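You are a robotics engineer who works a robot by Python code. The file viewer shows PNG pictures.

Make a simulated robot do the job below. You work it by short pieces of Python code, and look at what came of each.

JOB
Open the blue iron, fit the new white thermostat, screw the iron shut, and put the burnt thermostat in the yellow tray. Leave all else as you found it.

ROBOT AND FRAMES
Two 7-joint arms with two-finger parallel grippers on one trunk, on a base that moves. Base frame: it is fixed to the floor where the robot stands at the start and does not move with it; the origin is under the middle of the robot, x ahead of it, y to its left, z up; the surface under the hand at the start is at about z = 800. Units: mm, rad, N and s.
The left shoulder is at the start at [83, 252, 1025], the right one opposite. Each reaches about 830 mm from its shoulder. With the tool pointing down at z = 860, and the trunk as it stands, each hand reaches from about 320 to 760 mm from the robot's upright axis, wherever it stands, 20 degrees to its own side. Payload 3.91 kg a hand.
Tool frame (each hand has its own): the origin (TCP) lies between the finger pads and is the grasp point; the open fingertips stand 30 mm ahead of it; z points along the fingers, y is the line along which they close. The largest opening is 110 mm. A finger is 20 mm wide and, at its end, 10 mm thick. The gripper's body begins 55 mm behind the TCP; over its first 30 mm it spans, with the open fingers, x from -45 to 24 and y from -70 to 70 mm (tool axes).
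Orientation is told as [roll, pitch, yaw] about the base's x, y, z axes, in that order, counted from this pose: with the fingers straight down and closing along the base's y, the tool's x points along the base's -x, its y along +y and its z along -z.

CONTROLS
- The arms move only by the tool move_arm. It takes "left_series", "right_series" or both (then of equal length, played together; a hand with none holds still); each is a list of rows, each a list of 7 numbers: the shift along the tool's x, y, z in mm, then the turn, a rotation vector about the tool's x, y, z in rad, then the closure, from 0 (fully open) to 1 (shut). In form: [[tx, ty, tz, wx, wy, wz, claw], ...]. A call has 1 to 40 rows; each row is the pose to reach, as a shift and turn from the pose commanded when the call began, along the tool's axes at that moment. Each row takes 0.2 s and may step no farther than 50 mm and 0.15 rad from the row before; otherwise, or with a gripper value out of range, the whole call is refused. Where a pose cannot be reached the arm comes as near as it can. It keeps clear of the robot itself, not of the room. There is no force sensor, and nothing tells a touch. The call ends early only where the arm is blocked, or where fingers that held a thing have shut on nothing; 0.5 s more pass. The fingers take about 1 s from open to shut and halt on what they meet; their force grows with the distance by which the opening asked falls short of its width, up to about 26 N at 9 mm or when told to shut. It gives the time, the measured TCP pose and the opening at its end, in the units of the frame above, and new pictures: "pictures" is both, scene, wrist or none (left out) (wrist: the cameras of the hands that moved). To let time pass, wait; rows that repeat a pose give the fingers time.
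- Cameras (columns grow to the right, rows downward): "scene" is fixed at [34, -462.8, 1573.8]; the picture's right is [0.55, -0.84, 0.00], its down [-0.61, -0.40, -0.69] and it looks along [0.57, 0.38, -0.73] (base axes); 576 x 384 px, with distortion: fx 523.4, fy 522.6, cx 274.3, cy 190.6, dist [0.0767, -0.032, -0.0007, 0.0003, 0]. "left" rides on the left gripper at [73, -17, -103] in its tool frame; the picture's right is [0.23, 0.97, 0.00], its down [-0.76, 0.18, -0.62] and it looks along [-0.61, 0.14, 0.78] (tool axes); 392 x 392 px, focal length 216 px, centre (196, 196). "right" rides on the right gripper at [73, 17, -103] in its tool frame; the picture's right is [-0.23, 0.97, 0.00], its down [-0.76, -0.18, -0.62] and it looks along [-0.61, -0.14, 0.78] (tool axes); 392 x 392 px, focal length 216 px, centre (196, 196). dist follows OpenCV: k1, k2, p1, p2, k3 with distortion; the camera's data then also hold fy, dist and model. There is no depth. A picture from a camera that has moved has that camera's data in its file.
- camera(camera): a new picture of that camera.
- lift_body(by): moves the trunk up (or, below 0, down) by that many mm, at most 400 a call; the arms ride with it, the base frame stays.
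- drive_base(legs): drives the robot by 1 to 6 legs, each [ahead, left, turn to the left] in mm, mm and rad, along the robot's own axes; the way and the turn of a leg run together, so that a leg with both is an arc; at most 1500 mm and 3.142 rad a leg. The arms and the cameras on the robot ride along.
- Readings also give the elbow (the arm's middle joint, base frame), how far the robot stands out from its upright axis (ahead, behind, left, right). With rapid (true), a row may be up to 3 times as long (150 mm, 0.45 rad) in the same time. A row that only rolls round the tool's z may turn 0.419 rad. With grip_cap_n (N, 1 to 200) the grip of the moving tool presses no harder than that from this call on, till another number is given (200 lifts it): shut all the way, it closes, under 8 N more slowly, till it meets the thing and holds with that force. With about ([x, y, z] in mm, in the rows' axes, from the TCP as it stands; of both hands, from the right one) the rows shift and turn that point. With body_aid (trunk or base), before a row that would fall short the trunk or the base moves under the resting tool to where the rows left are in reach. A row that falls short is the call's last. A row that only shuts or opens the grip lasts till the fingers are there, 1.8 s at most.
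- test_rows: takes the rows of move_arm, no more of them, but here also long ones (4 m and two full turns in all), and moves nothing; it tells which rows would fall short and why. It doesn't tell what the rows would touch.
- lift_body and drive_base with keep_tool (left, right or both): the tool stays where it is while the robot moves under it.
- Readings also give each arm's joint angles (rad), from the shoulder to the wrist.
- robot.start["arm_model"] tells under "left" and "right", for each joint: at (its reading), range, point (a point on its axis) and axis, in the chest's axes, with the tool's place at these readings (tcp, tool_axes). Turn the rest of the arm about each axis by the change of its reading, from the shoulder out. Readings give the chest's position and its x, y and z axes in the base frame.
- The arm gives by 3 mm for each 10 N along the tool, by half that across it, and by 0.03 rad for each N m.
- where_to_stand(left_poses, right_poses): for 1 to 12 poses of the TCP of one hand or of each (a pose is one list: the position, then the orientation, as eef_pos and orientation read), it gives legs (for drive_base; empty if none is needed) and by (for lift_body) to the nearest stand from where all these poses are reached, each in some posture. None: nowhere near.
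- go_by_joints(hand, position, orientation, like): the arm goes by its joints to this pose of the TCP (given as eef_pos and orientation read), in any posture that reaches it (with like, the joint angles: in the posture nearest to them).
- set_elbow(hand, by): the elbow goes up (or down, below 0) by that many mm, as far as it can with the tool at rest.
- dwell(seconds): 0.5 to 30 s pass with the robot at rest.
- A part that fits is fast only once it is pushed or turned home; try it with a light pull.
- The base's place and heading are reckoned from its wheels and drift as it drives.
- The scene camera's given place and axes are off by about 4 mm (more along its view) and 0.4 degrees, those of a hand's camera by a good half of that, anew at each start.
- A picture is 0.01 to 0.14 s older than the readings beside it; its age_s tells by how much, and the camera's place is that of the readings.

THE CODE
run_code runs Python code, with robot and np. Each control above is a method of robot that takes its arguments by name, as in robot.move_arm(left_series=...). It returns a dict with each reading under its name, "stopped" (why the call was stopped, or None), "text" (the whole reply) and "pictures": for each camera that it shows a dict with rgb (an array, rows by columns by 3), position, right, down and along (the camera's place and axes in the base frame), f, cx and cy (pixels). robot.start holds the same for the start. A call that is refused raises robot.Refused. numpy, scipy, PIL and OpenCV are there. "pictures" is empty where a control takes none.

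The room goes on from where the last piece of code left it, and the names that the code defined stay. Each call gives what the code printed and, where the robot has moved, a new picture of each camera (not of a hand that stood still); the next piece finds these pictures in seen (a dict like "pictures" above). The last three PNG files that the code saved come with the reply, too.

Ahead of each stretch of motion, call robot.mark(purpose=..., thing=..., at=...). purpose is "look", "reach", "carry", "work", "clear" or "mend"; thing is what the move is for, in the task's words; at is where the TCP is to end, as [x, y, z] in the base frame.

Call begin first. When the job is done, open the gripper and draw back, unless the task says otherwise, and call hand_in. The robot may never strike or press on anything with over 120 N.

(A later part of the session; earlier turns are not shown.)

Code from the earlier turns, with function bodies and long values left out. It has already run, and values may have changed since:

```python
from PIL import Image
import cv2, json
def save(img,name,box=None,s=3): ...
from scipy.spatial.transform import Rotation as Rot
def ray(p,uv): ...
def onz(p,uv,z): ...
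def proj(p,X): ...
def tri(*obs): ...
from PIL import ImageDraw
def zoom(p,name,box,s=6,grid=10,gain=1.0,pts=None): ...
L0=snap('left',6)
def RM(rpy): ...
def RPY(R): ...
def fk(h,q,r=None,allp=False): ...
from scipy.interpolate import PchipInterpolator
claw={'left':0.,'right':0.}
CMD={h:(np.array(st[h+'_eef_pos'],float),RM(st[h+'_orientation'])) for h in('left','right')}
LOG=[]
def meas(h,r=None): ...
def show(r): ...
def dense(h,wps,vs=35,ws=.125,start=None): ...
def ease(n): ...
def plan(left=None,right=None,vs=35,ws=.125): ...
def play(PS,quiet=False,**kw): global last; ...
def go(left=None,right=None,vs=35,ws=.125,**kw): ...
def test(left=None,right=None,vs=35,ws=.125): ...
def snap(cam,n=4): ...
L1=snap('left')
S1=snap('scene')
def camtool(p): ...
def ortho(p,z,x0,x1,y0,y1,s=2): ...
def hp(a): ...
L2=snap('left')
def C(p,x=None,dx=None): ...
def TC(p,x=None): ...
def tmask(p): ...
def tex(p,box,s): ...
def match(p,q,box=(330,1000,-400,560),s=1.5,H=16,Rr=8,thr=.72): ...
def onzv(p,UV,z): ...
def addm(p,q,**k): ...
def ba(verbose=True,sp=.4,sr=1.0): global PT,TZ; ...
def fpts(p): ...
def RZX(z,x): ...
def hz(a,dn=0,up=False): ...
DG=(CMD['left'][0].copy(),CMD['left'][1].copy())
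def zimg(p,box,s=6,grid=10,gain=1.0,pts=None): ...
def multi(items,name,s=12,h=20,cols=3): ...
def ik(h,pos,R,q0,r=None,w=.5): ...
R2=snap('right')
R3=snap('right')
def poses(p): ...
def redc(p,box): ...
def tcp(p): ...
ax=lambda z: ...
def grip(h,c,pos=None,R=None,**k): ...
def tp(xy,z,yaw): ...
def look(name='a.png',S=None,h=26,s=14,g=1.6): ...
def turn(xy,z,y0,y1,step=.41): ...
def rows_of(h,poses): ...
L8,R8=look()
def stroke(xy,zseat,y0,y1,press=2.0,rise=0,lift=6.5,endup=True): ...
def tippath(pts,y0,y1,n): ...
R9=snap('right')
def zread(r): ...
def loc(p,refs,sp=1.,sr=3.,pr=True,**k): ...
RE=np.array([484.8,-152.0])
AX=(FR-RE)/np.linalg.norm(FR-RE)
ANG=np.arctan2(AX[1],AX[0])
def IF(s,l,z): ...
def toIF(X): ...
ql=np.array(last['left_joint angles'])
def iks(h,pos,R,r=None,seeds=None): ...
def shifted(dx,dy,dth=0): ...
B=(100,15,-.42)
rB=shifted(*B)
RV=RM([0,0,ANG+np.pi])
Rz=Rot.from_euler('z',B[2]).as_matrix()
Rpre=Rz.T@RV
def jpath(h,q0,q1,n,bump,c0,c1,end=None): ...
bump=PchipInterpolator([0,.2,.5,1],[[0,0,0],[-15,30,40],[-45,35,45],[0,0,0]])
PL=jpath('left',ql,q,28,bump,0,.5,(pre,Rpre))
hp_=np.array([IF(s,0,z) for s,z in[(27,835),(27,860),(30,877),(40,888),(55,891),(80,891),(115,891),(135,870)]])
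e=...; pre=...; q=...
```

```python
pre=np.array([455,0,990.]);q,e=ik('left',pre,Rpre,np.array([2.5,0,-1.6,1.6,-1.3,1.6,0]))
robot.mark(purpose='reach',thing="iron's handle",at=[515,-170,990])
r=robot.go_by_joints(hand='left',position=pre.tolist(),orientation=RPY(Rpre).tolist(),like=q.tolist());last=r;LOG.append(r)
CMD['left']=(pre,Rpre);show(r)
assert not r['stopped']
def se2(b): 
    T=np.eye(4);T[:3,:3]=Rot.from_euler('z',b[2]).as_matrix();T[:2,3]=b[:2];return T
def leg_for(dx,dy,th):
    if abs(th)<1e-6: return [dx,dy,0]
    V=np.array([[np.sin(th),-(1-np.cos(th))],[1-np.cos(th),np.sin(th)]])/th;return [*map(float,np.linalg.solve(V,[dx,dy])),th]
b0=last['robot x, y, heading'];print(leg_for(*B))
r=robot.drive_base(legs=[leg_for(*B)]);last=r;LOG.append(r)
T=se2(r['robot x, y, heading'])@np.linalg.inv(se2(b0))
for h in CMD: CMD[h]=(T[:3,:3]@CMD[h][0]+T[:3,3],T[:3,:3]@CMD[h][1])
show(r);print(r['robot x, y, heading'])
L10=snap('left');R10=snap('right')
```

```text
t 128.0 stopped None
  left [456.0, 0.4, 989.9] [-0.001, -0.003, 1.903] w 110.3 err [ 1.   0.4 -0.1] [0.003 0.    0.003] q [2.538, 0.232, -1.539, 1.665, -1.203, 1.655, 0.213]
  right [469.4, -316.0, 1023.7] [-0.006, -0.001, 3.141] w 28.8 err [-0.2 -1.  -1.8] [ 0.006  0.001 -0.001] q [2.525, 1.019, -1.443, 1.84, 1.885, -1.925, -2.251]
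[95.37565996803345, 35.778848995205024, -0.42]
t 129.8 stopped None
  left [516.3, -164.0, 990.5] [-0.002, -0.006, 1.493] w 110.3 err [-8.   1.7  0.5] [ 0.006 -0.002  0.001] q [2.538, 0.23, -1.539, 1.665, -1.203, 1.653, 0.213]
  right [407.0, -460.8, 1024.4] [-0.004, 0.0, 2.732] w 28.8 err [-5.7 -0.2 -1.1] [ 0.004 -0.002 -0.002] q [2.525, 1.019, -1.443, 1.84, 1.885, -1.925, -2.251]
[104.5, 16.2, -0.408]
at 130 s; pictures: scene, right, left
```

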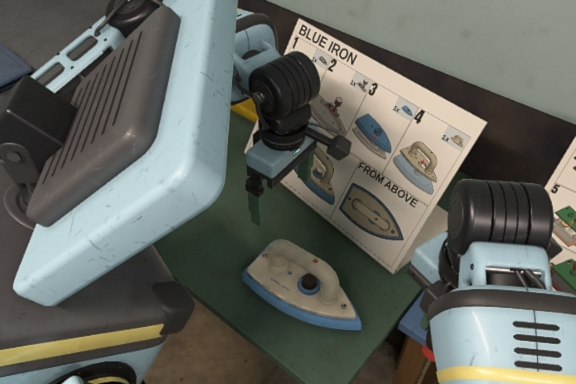

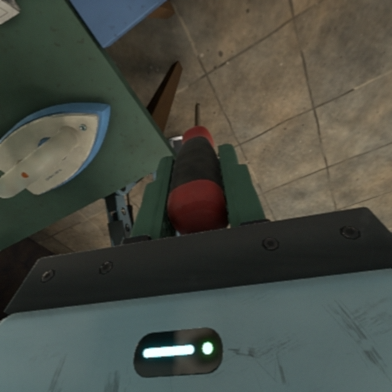

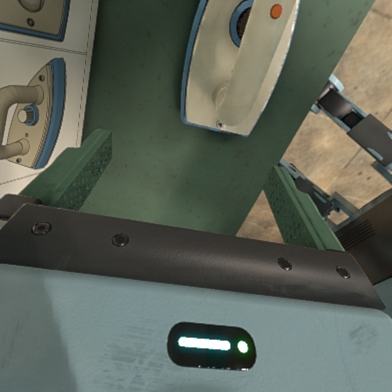

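```python
for p in(L10,R10):
    h=p['cam'];t0_,R0_=tcp(p);t,R=loc(p,[R2,R3,R8,R9,L0],sp=10,sr=10,Rr=14)
    print(h,'cam',t0_.round(1),RPY(R0_).round(4),'loc',t.round(1),RPY(R).round(4),'read',p['r'][h+'_eef_pos'],'fk',fk(h,p['r'][h+'_joint angles'])[0].round(1))
print(last['chest position'],last['chest axes'])
print(onz(C(L10),redc(L10,(265,2,288,22)),906.8),PT['lamp'])
```

```text
loc n 229 med 0.05 dx [ 3.3 -1.2 -1.3  0.5 -1.8  3.4]
left cam [ 518.9 -164.7  989.4] [-0.0024 -0.0042  1.4916] loc [ 516.1 -166.9  989.6] [-0.0019 -0.0036  1.4878] read [516.3, -164.0, 990.5] fk [ 517.5 -163.8  991.4]
loc n 61 med 0.06 dx [ 3.9  1.7  1.9  0.6 -9.2  1.9]
right cam [ 405.6 -462.  1024. ] [-0.0048 -0.0005  2.7339] loc [ 402.  -462.8 1023.5] [-0.0105  0.0014  2.7267] read [407.0, -460.8, 1024.4] fk [ 406.7 -459.2 1025.5]
[161.6, -9.2, 1037.9] [[0.758, -0.3276, -0.5641], [0.3969, 0.9179, 0.0001], [0.5177, -0.2239, 0.8257]]
[ 474.80595814 -255.06206639  906.8       ] [ 475.19940082 -254.99446789  906.84320129]
at 130 s; pictures: none, as the robot has not moved
```

```python
OFF=se2([517-1.8,-164-2.4,-.004])@se2([-517,164,0])
def fix(r):
    r=dict(r);Q=OFF[:3,:3];d=OFF[:3,3]
    for h in('left','right'):
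        r[h+'_eef_pos']=(Q@r[h+'_eef_pos']+d).round(1).tolist();r[h+'_orientation']=RPY(Q@RM(r[h+'_orientation'])).round(4).tolist()
    r['chest position']=Q@r['chest position']+d;r['chest axes']=np.array(r['chest axes'])@Q.T;return r
last=fix(last)
def play(PS,quiet=False,**kw):
    global last
    n=len(next(iter(PS.values())))
    for i in range(0,n,40):
        r=fix(robot.move_arm(**{h+'_series':rows_of(h,ps[i:i+40]) for h,ps in PS.items()},**kw))
        last=r;LOG.append(r)
        for h,ps in PS.items():
            e=ps[i:i+40][-1];CMD[h]=(np.array(e[0]),e[1]);claw[h]=e[2]
        if r['stopped']:
            print('STOPPED',r['text']);show(r);raise RuntimeError('stopped')
    if not quiet: show(r)
    return r
def snap(cam,n=4):
    ps=[robot.camera(camera=cam)['pictures'][cam] for i in range(n)]
    p=dict(ps[-1]); p['rgb']=np.mean([np.asarray(q['rgb'],float) for q in ps],0); p['cam']=cam
    if cam!='scene':
        p['position']=OFF[:3,:3]@p['position']+OFF[:3,3]
        for k in('right','down','along'): p[k]=OFF[:3,:3]@p[k]
    p['r']={k:v for k,v in last.items() if k not in('pictures','arm_model')}; p['cmd']=dict(CMD); return p
CMD['left']=(np.array([515.5,-166.7,990.]),RM([0,0,1.487]));CMD['right']=(np.array([403,-462.4,1025.5]),RM([0,0,np.pi-.412]))
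def mark(pu,th,at): robot.mark(purpose=pu,thing=th,at=[round(float(v),1) for v in at])
GH=IF(78,-.2,902)
WL=[(IF(76,2,950),RV,.5),(GH,RV,.58)]
test(left=WL)
mark('reach',"iron's handle",GH)
go(left=WL,vs=28)
REF=[R2,R3,R8,R9,L0,L10]
L11=snap('left');t,R=loc(L11,REF);print(toIF(t),RPY(R),RPY(RV))
zoom(L11,'a.png',(60,0,330,250),4,20,gain=1.2,pts=proj(TC(L11),[[x,y,10.5] for x in(-20,0,20,40) for y in(-13.5,13.5)]))
```

```text
6 every row is in reach
t 131.5 stopped None
  left [479.7, -228.5, 902.1] [-0.004, -0.004, 1.484] w 47.8 err [2.2 1.2 0.1] [ 0.004 -0.004  0.004] q [2.409, 0.031, -1.635, 1.59, -1.335, 1.518, 0.298]
  right [404.5, -463.0, 1024.3] [-0.004, 0.0, 2.728] w 28.8 err [ 1.5 -0.6 -1.2] [ 0.004 -0.002 -0.002] q [2.525, 1.019, -1.443, 1.84, 1.885, -1.925, -2.251]
loc n 55 med 0.1 dx [ 0.3 -0.5  1.  -0.5 -1.  -0.8]
[ 77.7   1.3 900.5] [-0.00294002 -0.00710072  1.4820906 ] [0.         0.         1.47952726]
at 132 s; pictures: scene, left, a.png
```

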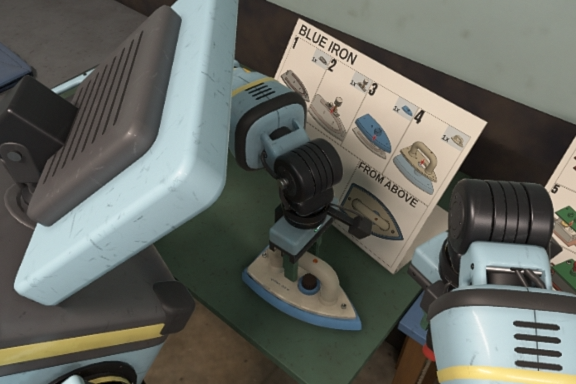

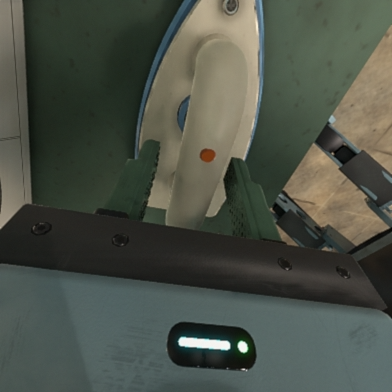

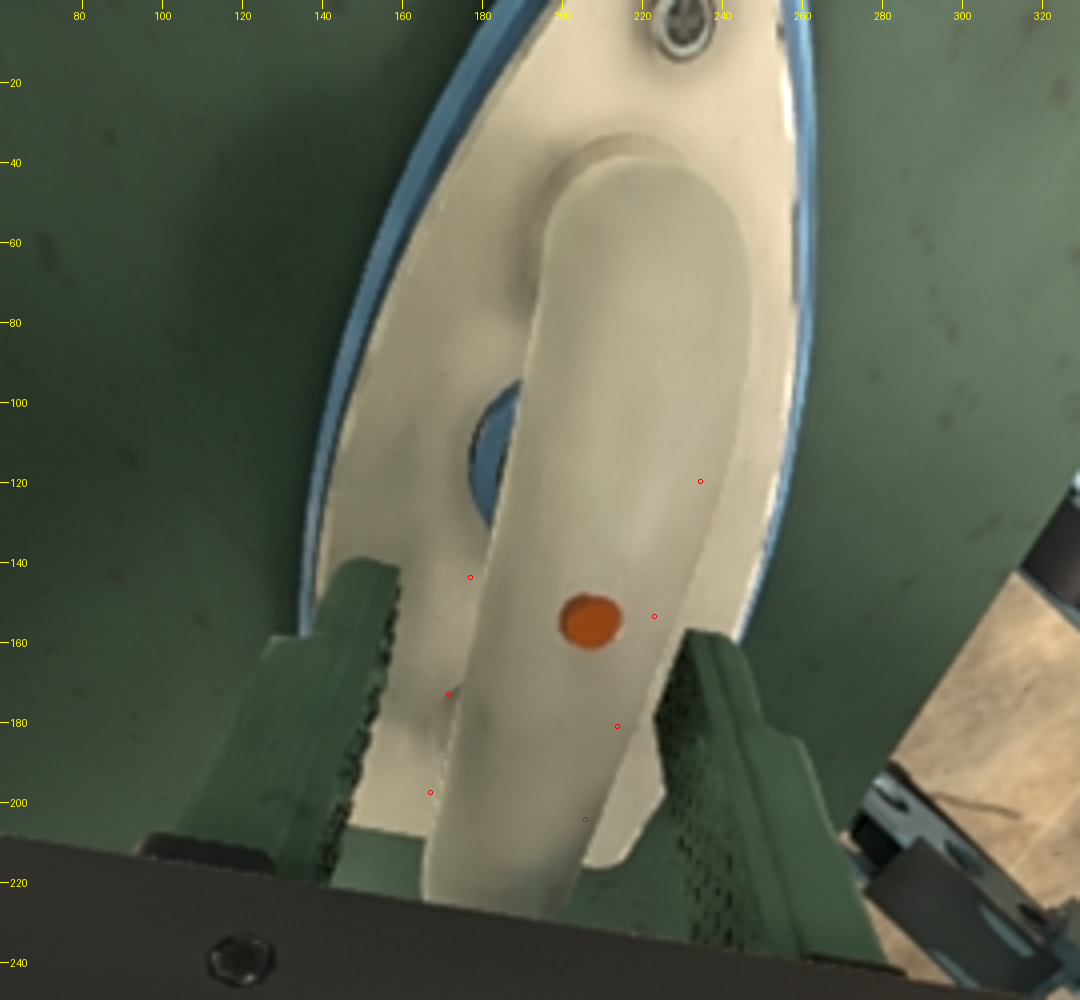

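```python
GH=IF(78,-2.0,902)
play({'left':[(GH,RV,.66),(GH,RV,1.)]})
L12=snap('left');R12=snap('right');S12=snap('scene');t,R=loc(L12,REF+[L11]);print(toIF(t),RPY(R))
mark('carry',"iron's handle",GH+[0,0,48])
play({'left':[(GH+[0,0,z],RV,1.) for z in(1.5,4,8,13,19,27,36,44,48)]})
L13=snap('left');R13=snap('right');S13=snap('scene')
zoom(S13,'a.png',(225,205,380,345),8,gain=1.4)
zoom(R13,'b.png',(0,85,130,215),8,gain=1.8)
```

```text
t 132.2 stopped None
  left [477.6, -227.8, 900.4] [-0.002, -0.004, 1.48] w 26.2 err [ 1.9  1.7 -1.6] [ 0.004 -0.002  0.   ] q [2.41, 0.031, -1.634, 1.595, -1.335, 1.518, 0.302]
  right [404.5, -463.0, 1024.3] [-0.004, 0.0, 2.728] w 28.8 err [ 1.5 -0.6 -1.2] [ 0.004 -0.002 -0.002] q [2.525, 1.019, -1.443, 1.84, 1.885, -1.925, -2.251]
loc n 105 med 0.09 dx [ 0.7 -1.1  1.1  1.  -0.7  1.8]
[ 77.5  -0.4 900.7] [-0.00411921 -0.00626522  1.48151574]
t 134.6 stopped None
  left [477.5, -229.0, 948.8] [-0.002, -0.004, 1.48] w 26.2 err [ 1.8  0.5 -1.2] [ 0.004 -0.002  0.   ] q [2.487, 0.026, -1.581, 1.548, -1.257, 1.583, 0.274]
  right [404.0, -462.0, 1025.1] [-0.004, 0.0, 2.728] w 28.8 err [ 1.   0.4 -0.4] [ 0.004 -0.002 -0.002] q [2.527, 1.019, -1.443, 1.84, 1.885, -1.925, -2.251]
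at 135 s; pictures: scene, left, a.png, b.png
```

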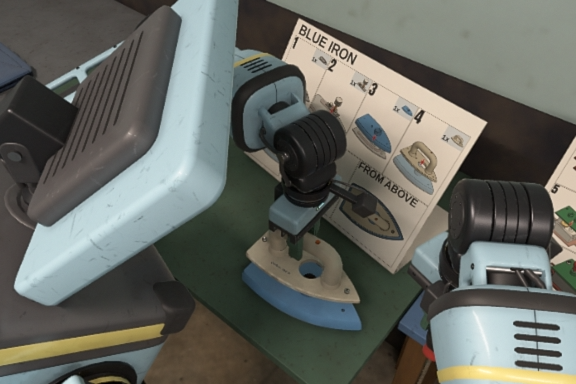

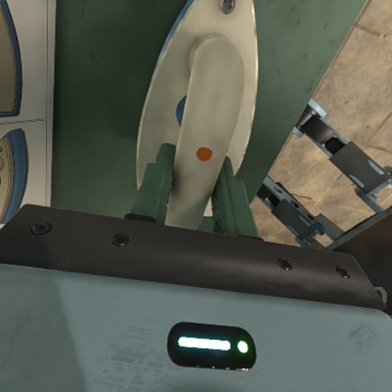

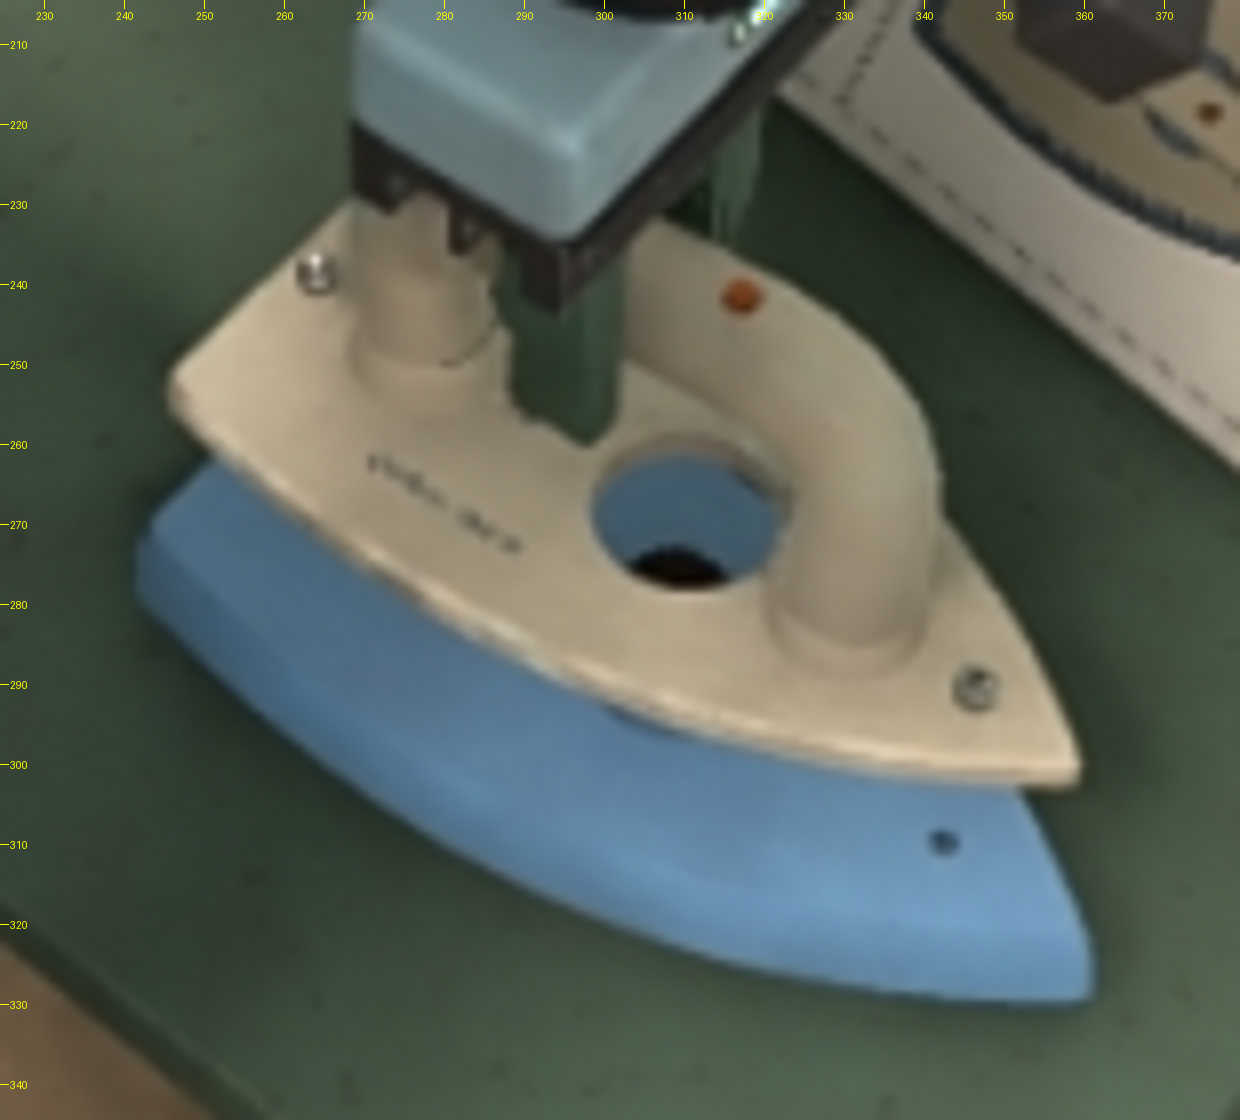

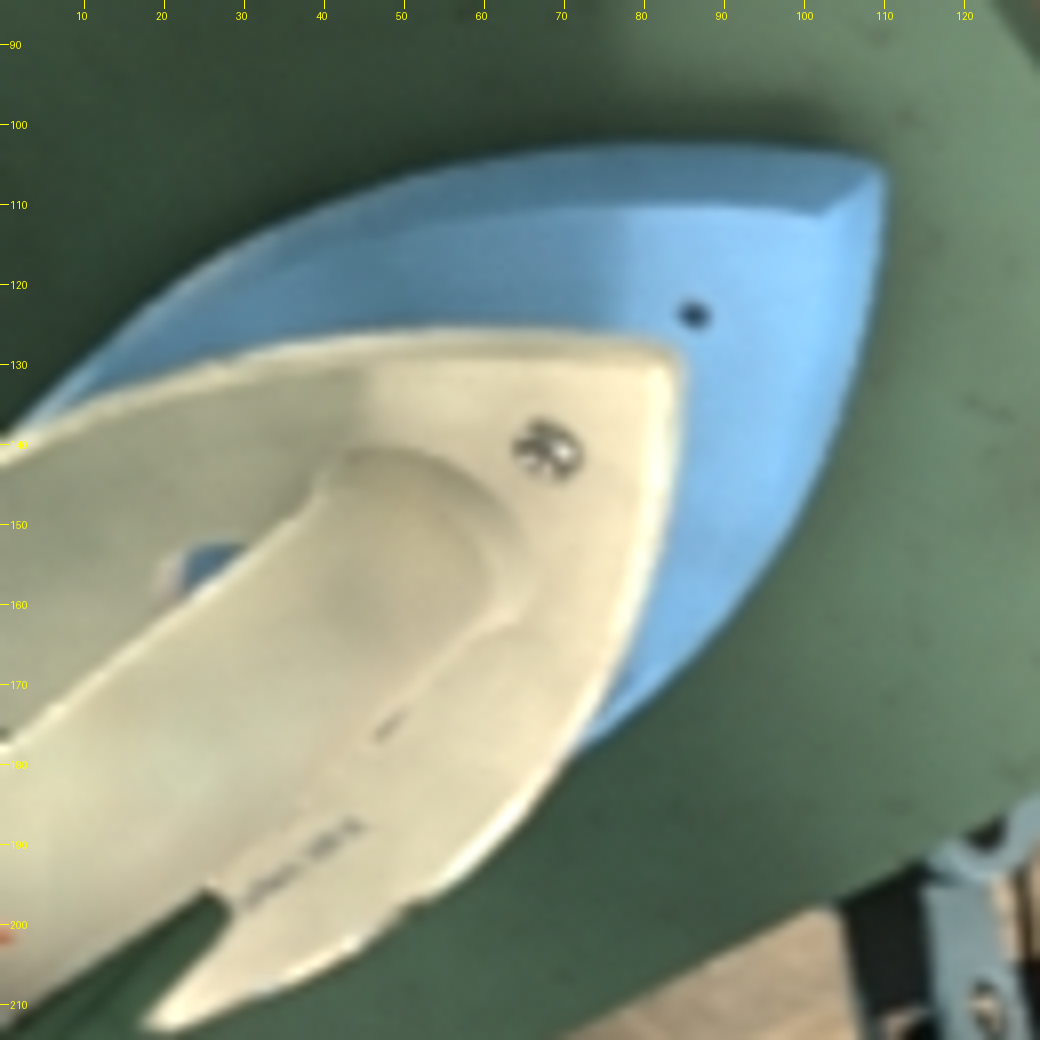

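```python
loc(R13,REF);print(tri((C(S13),(342.4,309.7)),(C(R13),(86.3,123.8))))
for z in(823,825,827): print(z,toIF(onz(C(S13),(342.4,309.7),z)),toIF(onz(C(R13),(86.3,123.8),z)))
PH=np.array([632,112,875.])
WL=[(GH+[12,30,60],),([560,-30,962],),(PH+[-8,-15,60],),(PH+[0,0,26],)]
PS=plan(left=WL,vs=32);PS['left']+=[(PH+[0,0,z],RV,1.) for z in(21,17,13,10,7,5)]
print(robot.test_rows(left_series=rows_of('left',PS['left']))['text'])
mark('carry',"iron's handle",PH)
play(PS)
L14=snap('left');S14=snap('scene');t,R=loc(L14,[L0,L1,L2]);print(t,RPY(R))
multi([(p,(226,20),1.2) for p in(L12,L13,L14)],'a.png',12,20)
```

```text
loc n 50 med 0.06 dx [-0.1  0.1  1.1 -1.1  0.  -0.6]
(array([ 469.40923503, -314.41782909,  822.84305643]), [0.07, 0.07])
823 [163.2  -0.7 823. ] [163.2  -0.5 823. ]
825 [163.7  -1.8 825. ] [164.5  -0.4 825. ]
827 [164.2  -2.9 827. ] [165.7  -0.3 827. ]
every row is in reach
t 139.0 stopped None
  left [634.6, 113.3, 881.1] [-0.005, -0.008, 1.482] w 26.2 err [2.6 1.3 1.1] [ 0.008 -0.006  0.002] q [2.349, 1.119, -1.641, 2.093, -1.463, 1.616, -0.274]
  right [404.0, -462.0, 1025.0] [-0.004, 0.0, 2.728] w 28.8 err [ 1.   0.4 -0.5] [ 0.004 -0.002 -0.002] q [2.524, 1.021, -1.443, 1.841, 1.883, -1.923, -2.251]
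loc n 51 med 0.08 dx [ 0.3 -1.2  0.3  3.1  0.7  0.2]
[634.54007113 111.8080468  880.09991506] [-0.00258269 -0.00583894  1.48136867]
at 139 s; pictures: scene, left, a.png
```

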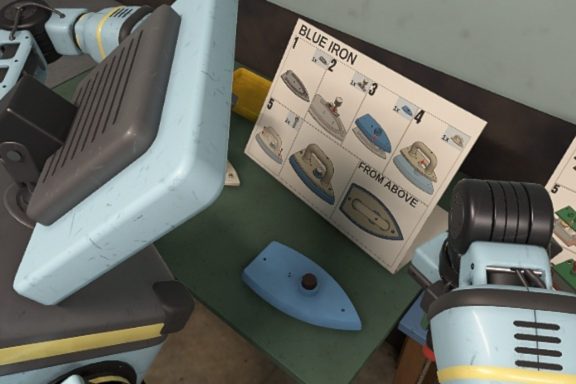

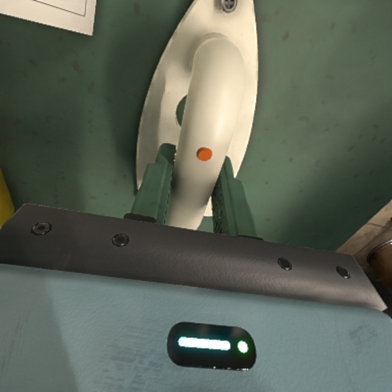

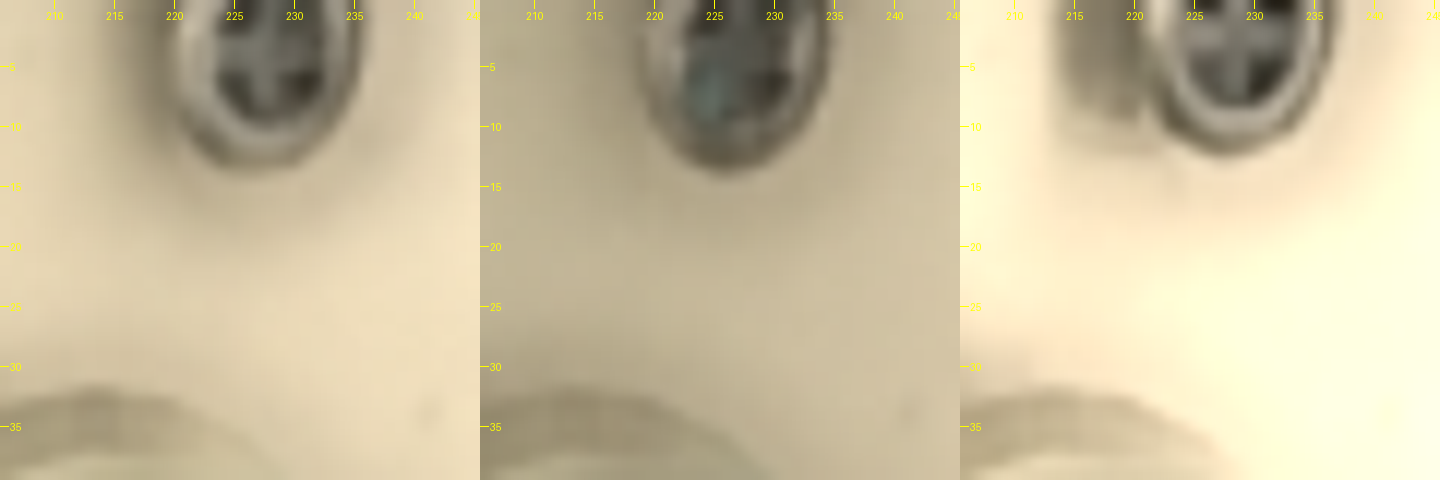

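```python
PH=np.array([632,112,873.3])
play({'left':[(PH+[0,0,z],RV,1.) for z in(4,1.7,0)]},quiet=True)
L15=snap('left');t,R=loc(L15,[L0,L1,L2]);print(t,RPY(R))
mark('clear',"iron's handle",PH+[0,0,55])
play({'left':[(PH,RV,.55)]},quiet=True)
L16=snap('left');t,R=loc(L16,[L0,L1,L2]);print(t,RPY(R))
print([redc(p,(190,140,220,170)) for p in(L12,L13,L14,L15,L16)])
WL=[(PH+[0,-4,48],),([575,-60,940],),(IF(92,-1,905),RV,.5)]
mark('reach','blue cover',WL[-1][0])
go(left=WL)
L17=snap('left');S17=snap('scene');R17=snap('right');t,R=loc(L17,REF);print(toIF(t),RPY(R));loc(R17,REF)
multi([(p,(226,20),1.) for p in(L14,L15,L16)],'a.png',12,20)
zoom(L17,'b.png',(100,0,300,230),6,10,gain=1.3)
zoom(S17,'c.png',(230,225,375,345),9,gain=1.4)
```

```text
loc n 52 med 0.08 dx [ 0.8 -1.6  0.   2.7  1.   1.4]
[634.46491439 111.69263579 874.71857486] [-0.00319536 -0.00435495  1.48108466]
loc n 48 med 0.1 dx [ 0.7 -1.6 -0.1  2.3  0.9  1.2]
[634.67727322 111.69316207 874.81528684] [-0.00345803 -0.00445505  1.48154421]
[(np.float64(203.93548387096774), np.float64(153.83225806451614)), (np.float64(203.9308176100629), np.float64(153.72327044025158)), (np.float64(203.98076923076923), np.float64(153.81410256410257)), (np.float64(204.0), np.float64(153.77707006369425)), (np.float64(204.5032258064516), np.float64(153.90322580645162))]
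t 143.7 stopped None
  left [479.2, -242.9, 905.0] [-0.002, -0.0, 1.483] w 53.5 err [3.8 0.6 0. ] [-0.    -0.002  0.003] q [2.396, -0.009, -1.616, 1.527, -1.342, 1.538, 0.279]
  right [403.9, -461.8, 1025.1] [-0.004, 0.0, 2.728] w 28.8 err [ 0.9  0.6 -0.4] [ 0.004 -0.002 -0.002] q [2.525, 1.019, -1.443, 1.841, 1.885, -1.925, -2.251]
loc n 57 med 0.1 dx [ 1.3 -0.1  0.9 -0.1  0.3  0.7]
[ 92.1   1.5 904. ] [ 0.00008854 -0.00194681  1.48211144]
loc n 51 med 0.06 dx [-0.2  0.1  0.7 -1.4  0.9 -1.1]
at 144 s; pictures: scene, left, a.png, b.png, c.png
```

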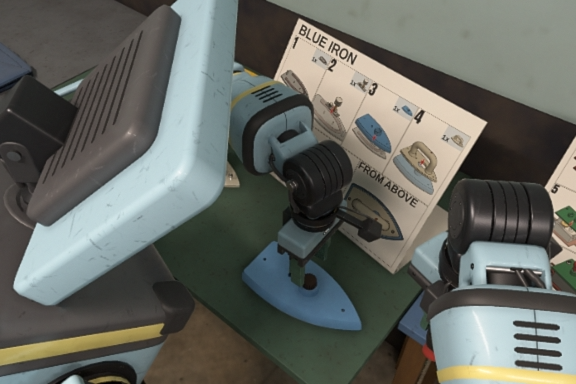

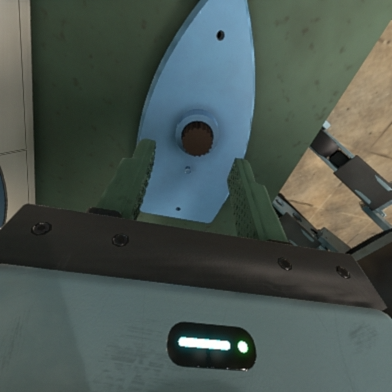

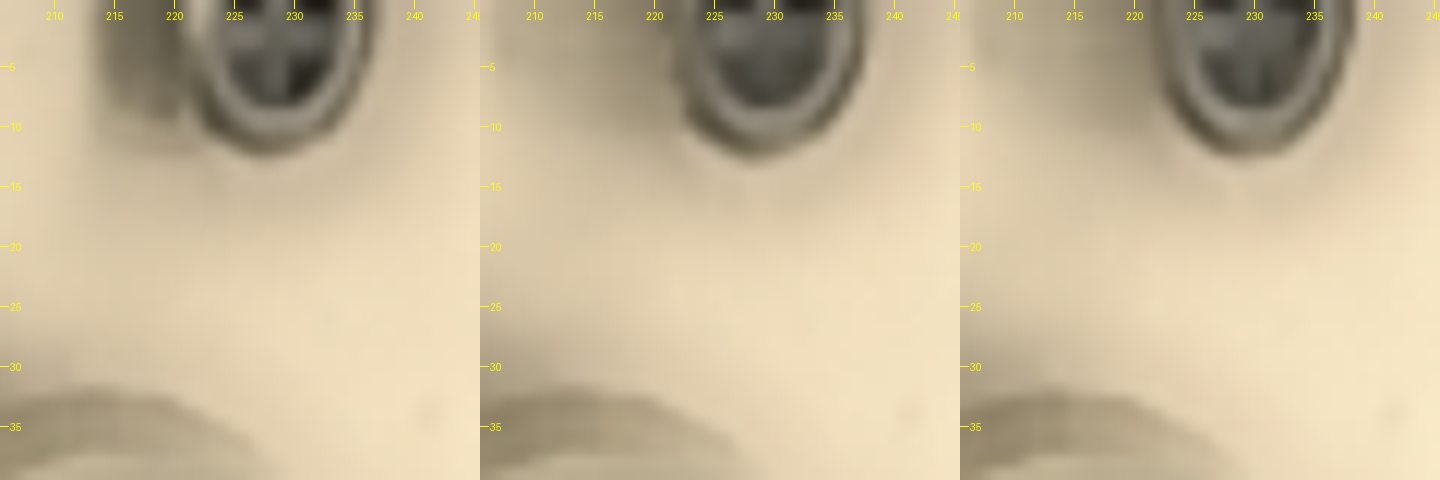

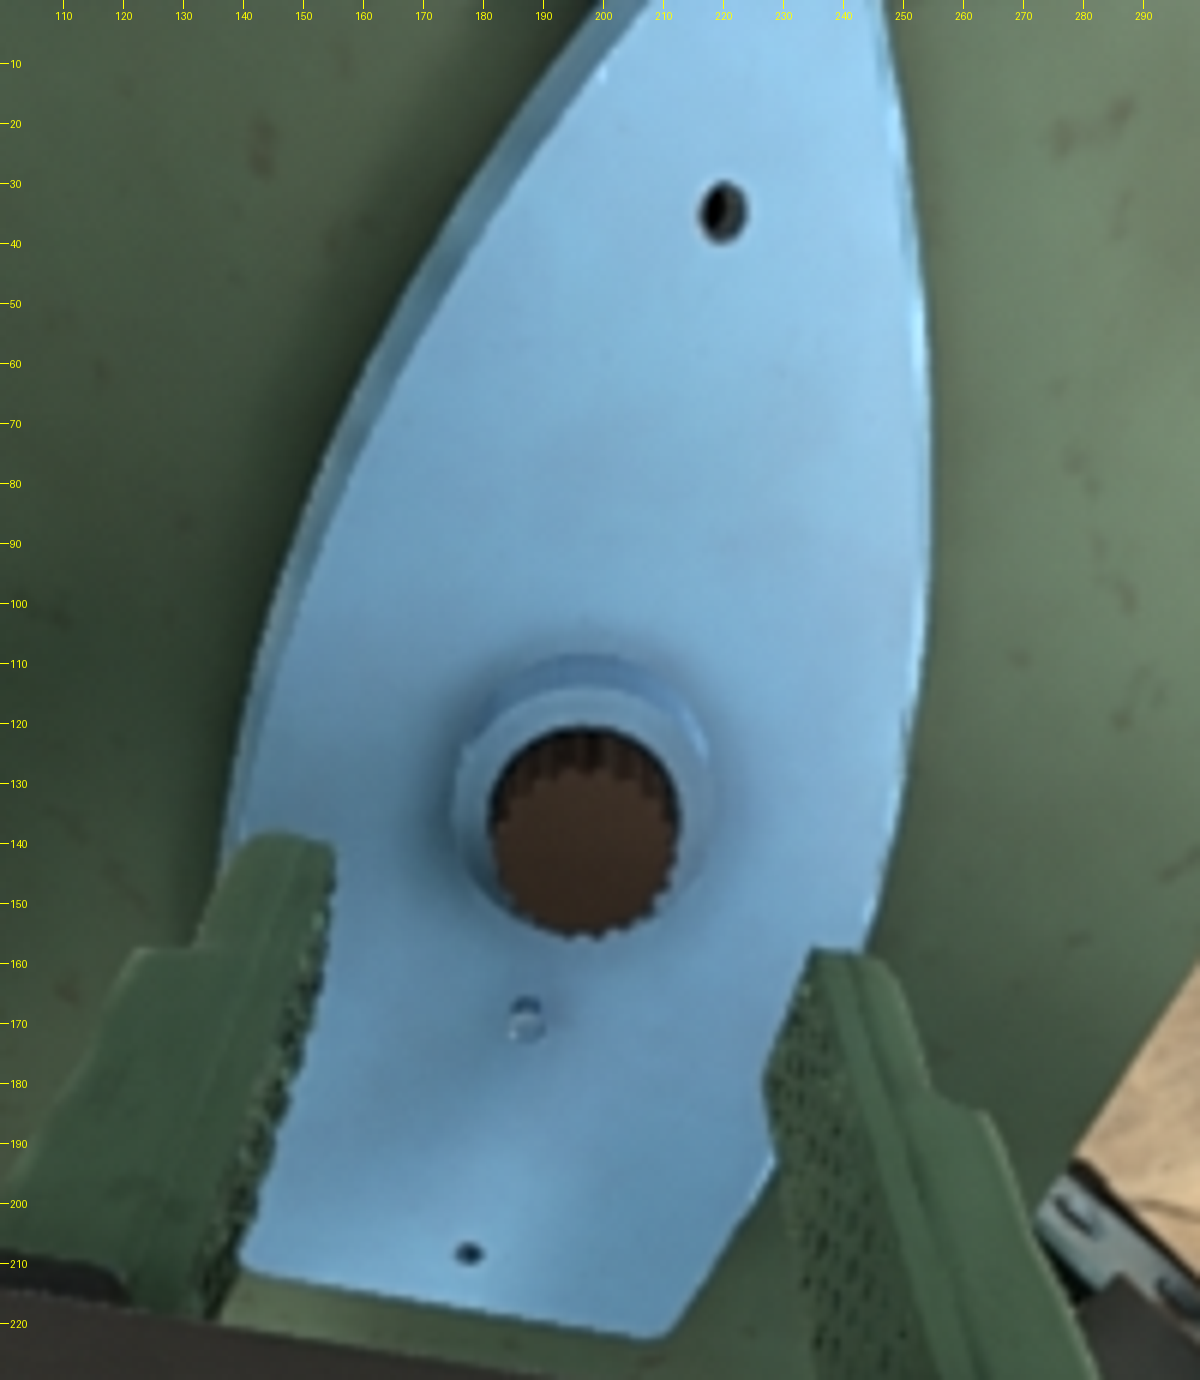

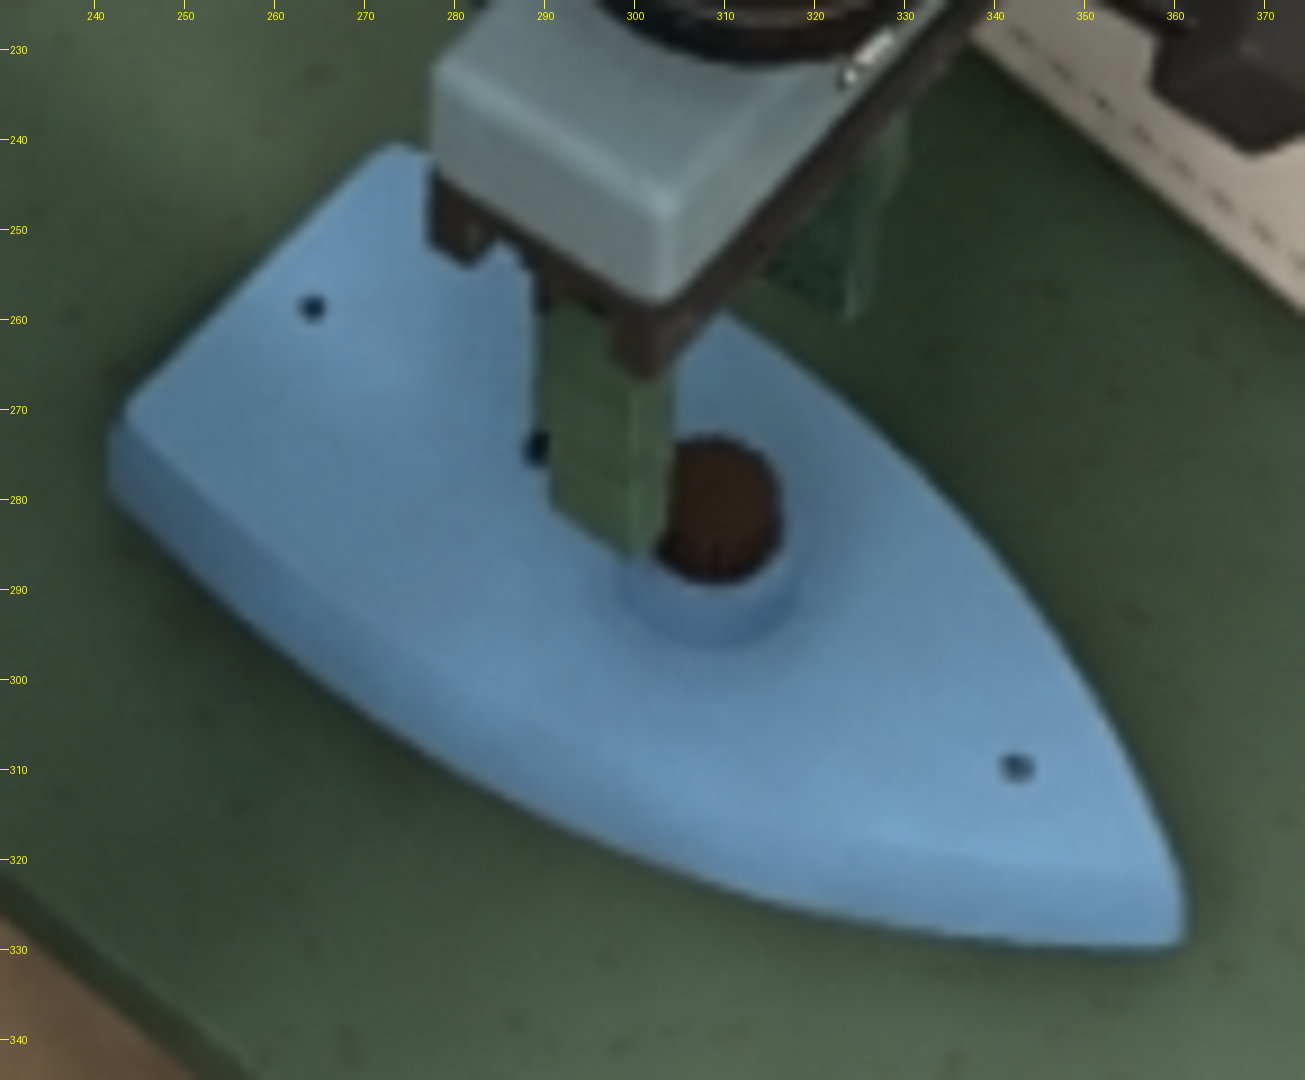

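```python
c=C(L17)
print(toIF(tri((c,(220,34.8)),(C(S17),(342.4,309.7)),(C(R13),(86.3,123.8)))[0]),toIF(tri((c,(177.7,208.4)),(C(S17),(264.3,258.6)))[0]))
print([toIF(onz(c,uv,823.6)) for uv in((220,34.8),(177.7,208.4),(198,108),(139,210),(211,222))])
def circ(s,l,z,r,n=24): return [IF(s+r*np.cos(a),l+r*np.sin(a),z) for a in np.linspace(0,2*np.pi,n,endpoint=False)]
pts=circ(95.3,-.3,823.6,17)+circ(95.3,-.3,835,17)+circ(95.3,-.3,848,11.5)
def oI(p,z,s0=-25,s1=210,l0=-60,l1=60,k=4):
    ss=np.arange(s0,s1,1/k);ll=np.arange(l1,l0,-1/k);Lg,Sg=np.meshgrid(ll,ss,indexing='ij')
    Q=np.c_[RE+Sg.reshape(-1,1)*AX+Lg.reshape(-1,1)*np.array([-AX[1],AX[0]]),np.full(Sg.size,z)]
    uv=proj(C(p),Q).astype(np.float32).reshape(*Sg.shape,2);a=cv2.remap(np.asarray(p['rgb'],np.float32),uv[...,0],uv[...,1],cv2.INTER_CUBIC)
    im=Image.fromarray(np.clip(a*1.3,0,255).astype(np.uint8));d=ImageDraw.Draw(im);g=10 if k<10 else 5
    for s in range(int(np.ceil(s0/g))*g,int(s1),g): d.line([((s-s0)*k,0),((s-s0)*k,8)],fill='yellow');d.text(((s-s0)*k-6,10),str(s),fill='yellow')
    for l in range(int(np.ceil(l0/g))*g,int(l1),g): d.line([(0,(l1-l)*k),(8,(l1-l)*k)],fill='yellow');d.text((10,(l1-l)*k-5),str(l),fill='yellow')
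    return im
oI(L17,823.6,k=5).save('b.png')
multi([(L17,(197,133),1.3,proj(c,pts)),(S14,(309,285),1.4,proj(C(S14),pts))],'a.png',12,30)
```

```text
[163.4  -0.6 823.1] [  0.4  -0.2 823.4]
[array([163.5,  -0.5, 823.6]), array([  0.6,  -0.2, 823.6]), array([113.4,   2.9, 823.6]), array([-11.9,  42.6, 823.6]), array([-11.9, -43. , 823.6])]
at 144 s; pictures: b.png, a.png
```

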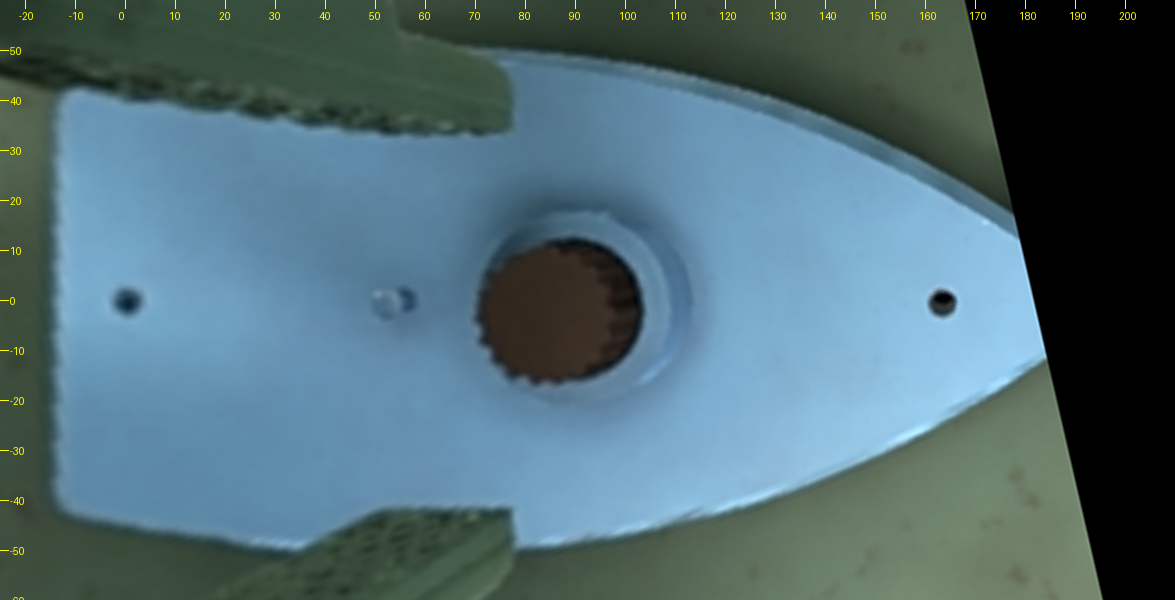

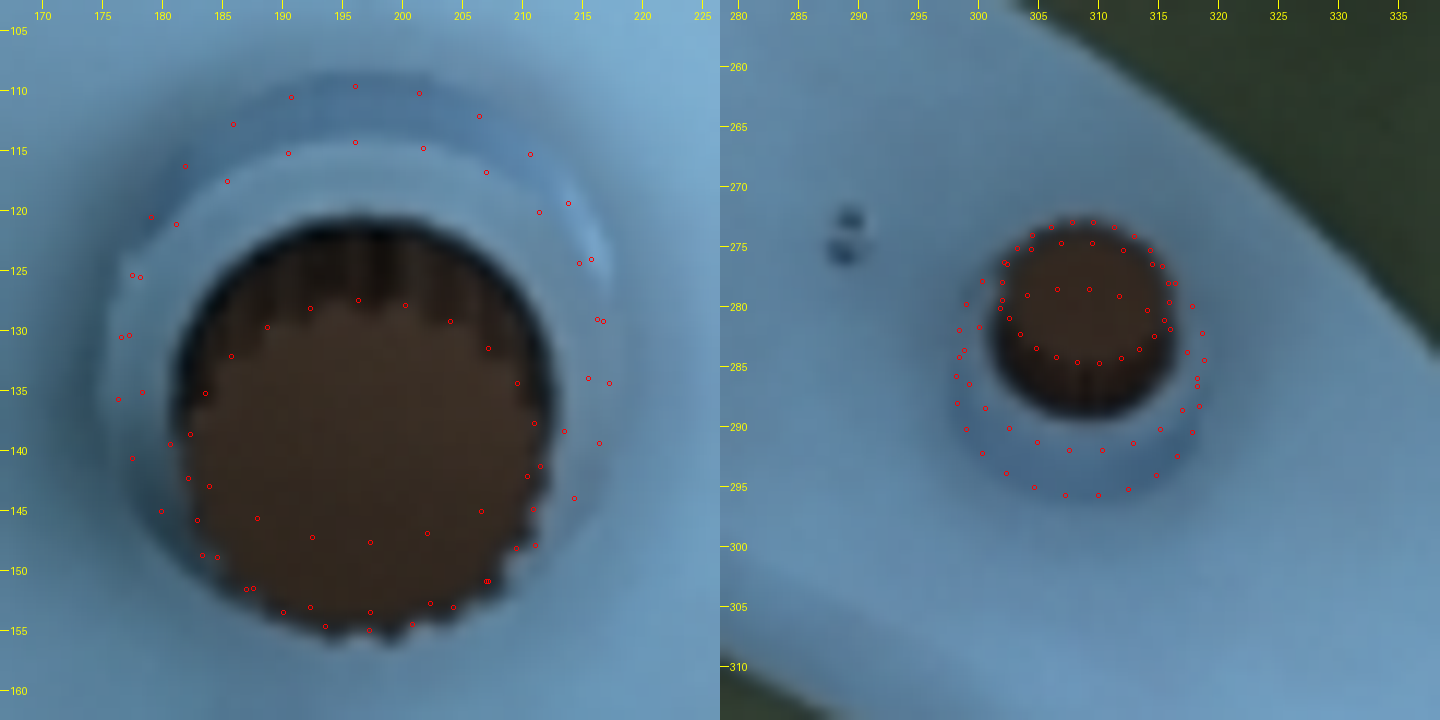

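```python
GC=IF(95,-2.4,855.7)
mark('reach','blue cover',GC)
go(left=[(GC,RV,.56)],vs=20)
L18=snap('left');t,R=loc(L18,REF+[L17]);print(toIF(t),RPY(R))
d=toIF(t)-[95.3,-.3,854.6];print(d)
if abs(d[1])<2 and abs(d[2])<1.5:
    GC=IF(95,-2.4-d[1]*.8,855.7)
    play({'left':[(GC,RV,.6),(GC,RV,1.)]})
    L19=snap('left');R19=snap('right');S19=snap('scene');t,R=loc(L19,REF+[L17]);print(toIF(t),RPY(R))
    mark('carry','blue cover',GC+[0,0,25])
    play({'left':[(GC+[0,0,z],RV,1.) for z in(1.5,4,8,13,19,25)]})
    L20=snap('left');R20=snap('right');S20=snap('scene')
    zoom(S20,'a.png',(225,205,380,345),8,gain=1.4)
    zoom(R20,'b.png',(0,85,130,215),8,gain=1.8)
    save(np.hstack([L18['rgb'],L19['rgb'],L20['rgb']])[:250],'c.png',None,1.4)
```

```text
t 144.8 stopped None
  left [475.8, -247.3, 855.6] [-0.002, -0.0, 1.483] w 49.2 err [ 2.  -0.9 -0.1] [-0.    -0.002  0.003] q [2.321, -0.021, -1.676, 1.538, -1.414, 1.47, 0.297]
  right [403.8, -461.9, 1025.2] [-0.004, 0.0, 2.728] w 28.8 err [ 0.8  0.5 -0.3] [ 0.004 -0.002 -0.002] q [2.525, 1.019, -1.443, 1.841, 1.885, -1.925, -2.251]
loc n 59 med 0.09 dx [ 2.4  0.3  0.7 -0.7 -1.1  1.2]
[ 95.3  -0.4 855.3] [ 0.00017003 -0.00353729  1.48211972]
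[ 0.  -0.1  0.7]
t 146.1 stopped None
  left [475.4, -245.8, 857.1] [-0.005, -0.003, 1.482] w 35.2 err [1.6 0.6 1.4] [ 0.003 -0.005  0.002] q [2.323, -0.019, -1.677, 1.543, -1.417, 1.47, 0.3]
  right [403.7, -461.8, 1025.2] [-0.004, 0.0, 2.728] w 28.8 err [ 0.7  0.6 -0.3] [ 0.004 -0.002 -0.002] q [2.525, 1.019, -1.443, 1.841, 1.885, -1.925, -2.251]
loc n 69 med 0.08 dx [ 1.   0.4  1.   0.2 -1.2  0.7]
[ 94.3  -0.2 855.4] [-0.00535652 -0.00192016  1.48172911]
t 147.6 stopped None
  left [476.7, -246.2, 880.0] [-0.005, -0.003, 1.482] w 35.2 err [ 2.9  0.2 -0.7] [ 0.003 -0.005  0.002] q [2.356, -0.019, -1.642, 1.536, -1.386, 1.506, 0.297]
  right [403.9, -461.9, 1025.1] [-0.004, 0.0, 2.728] w 28.8 err [ 0.9  0.5 -0.4] [ 0.004 -0.002 -0.002] q [2.525, 1.019, -1.443, 1.841, 1.885, -1.925, -2.251]
at 148 s; pictures: scene, left, a.png, b.png, c.png
```

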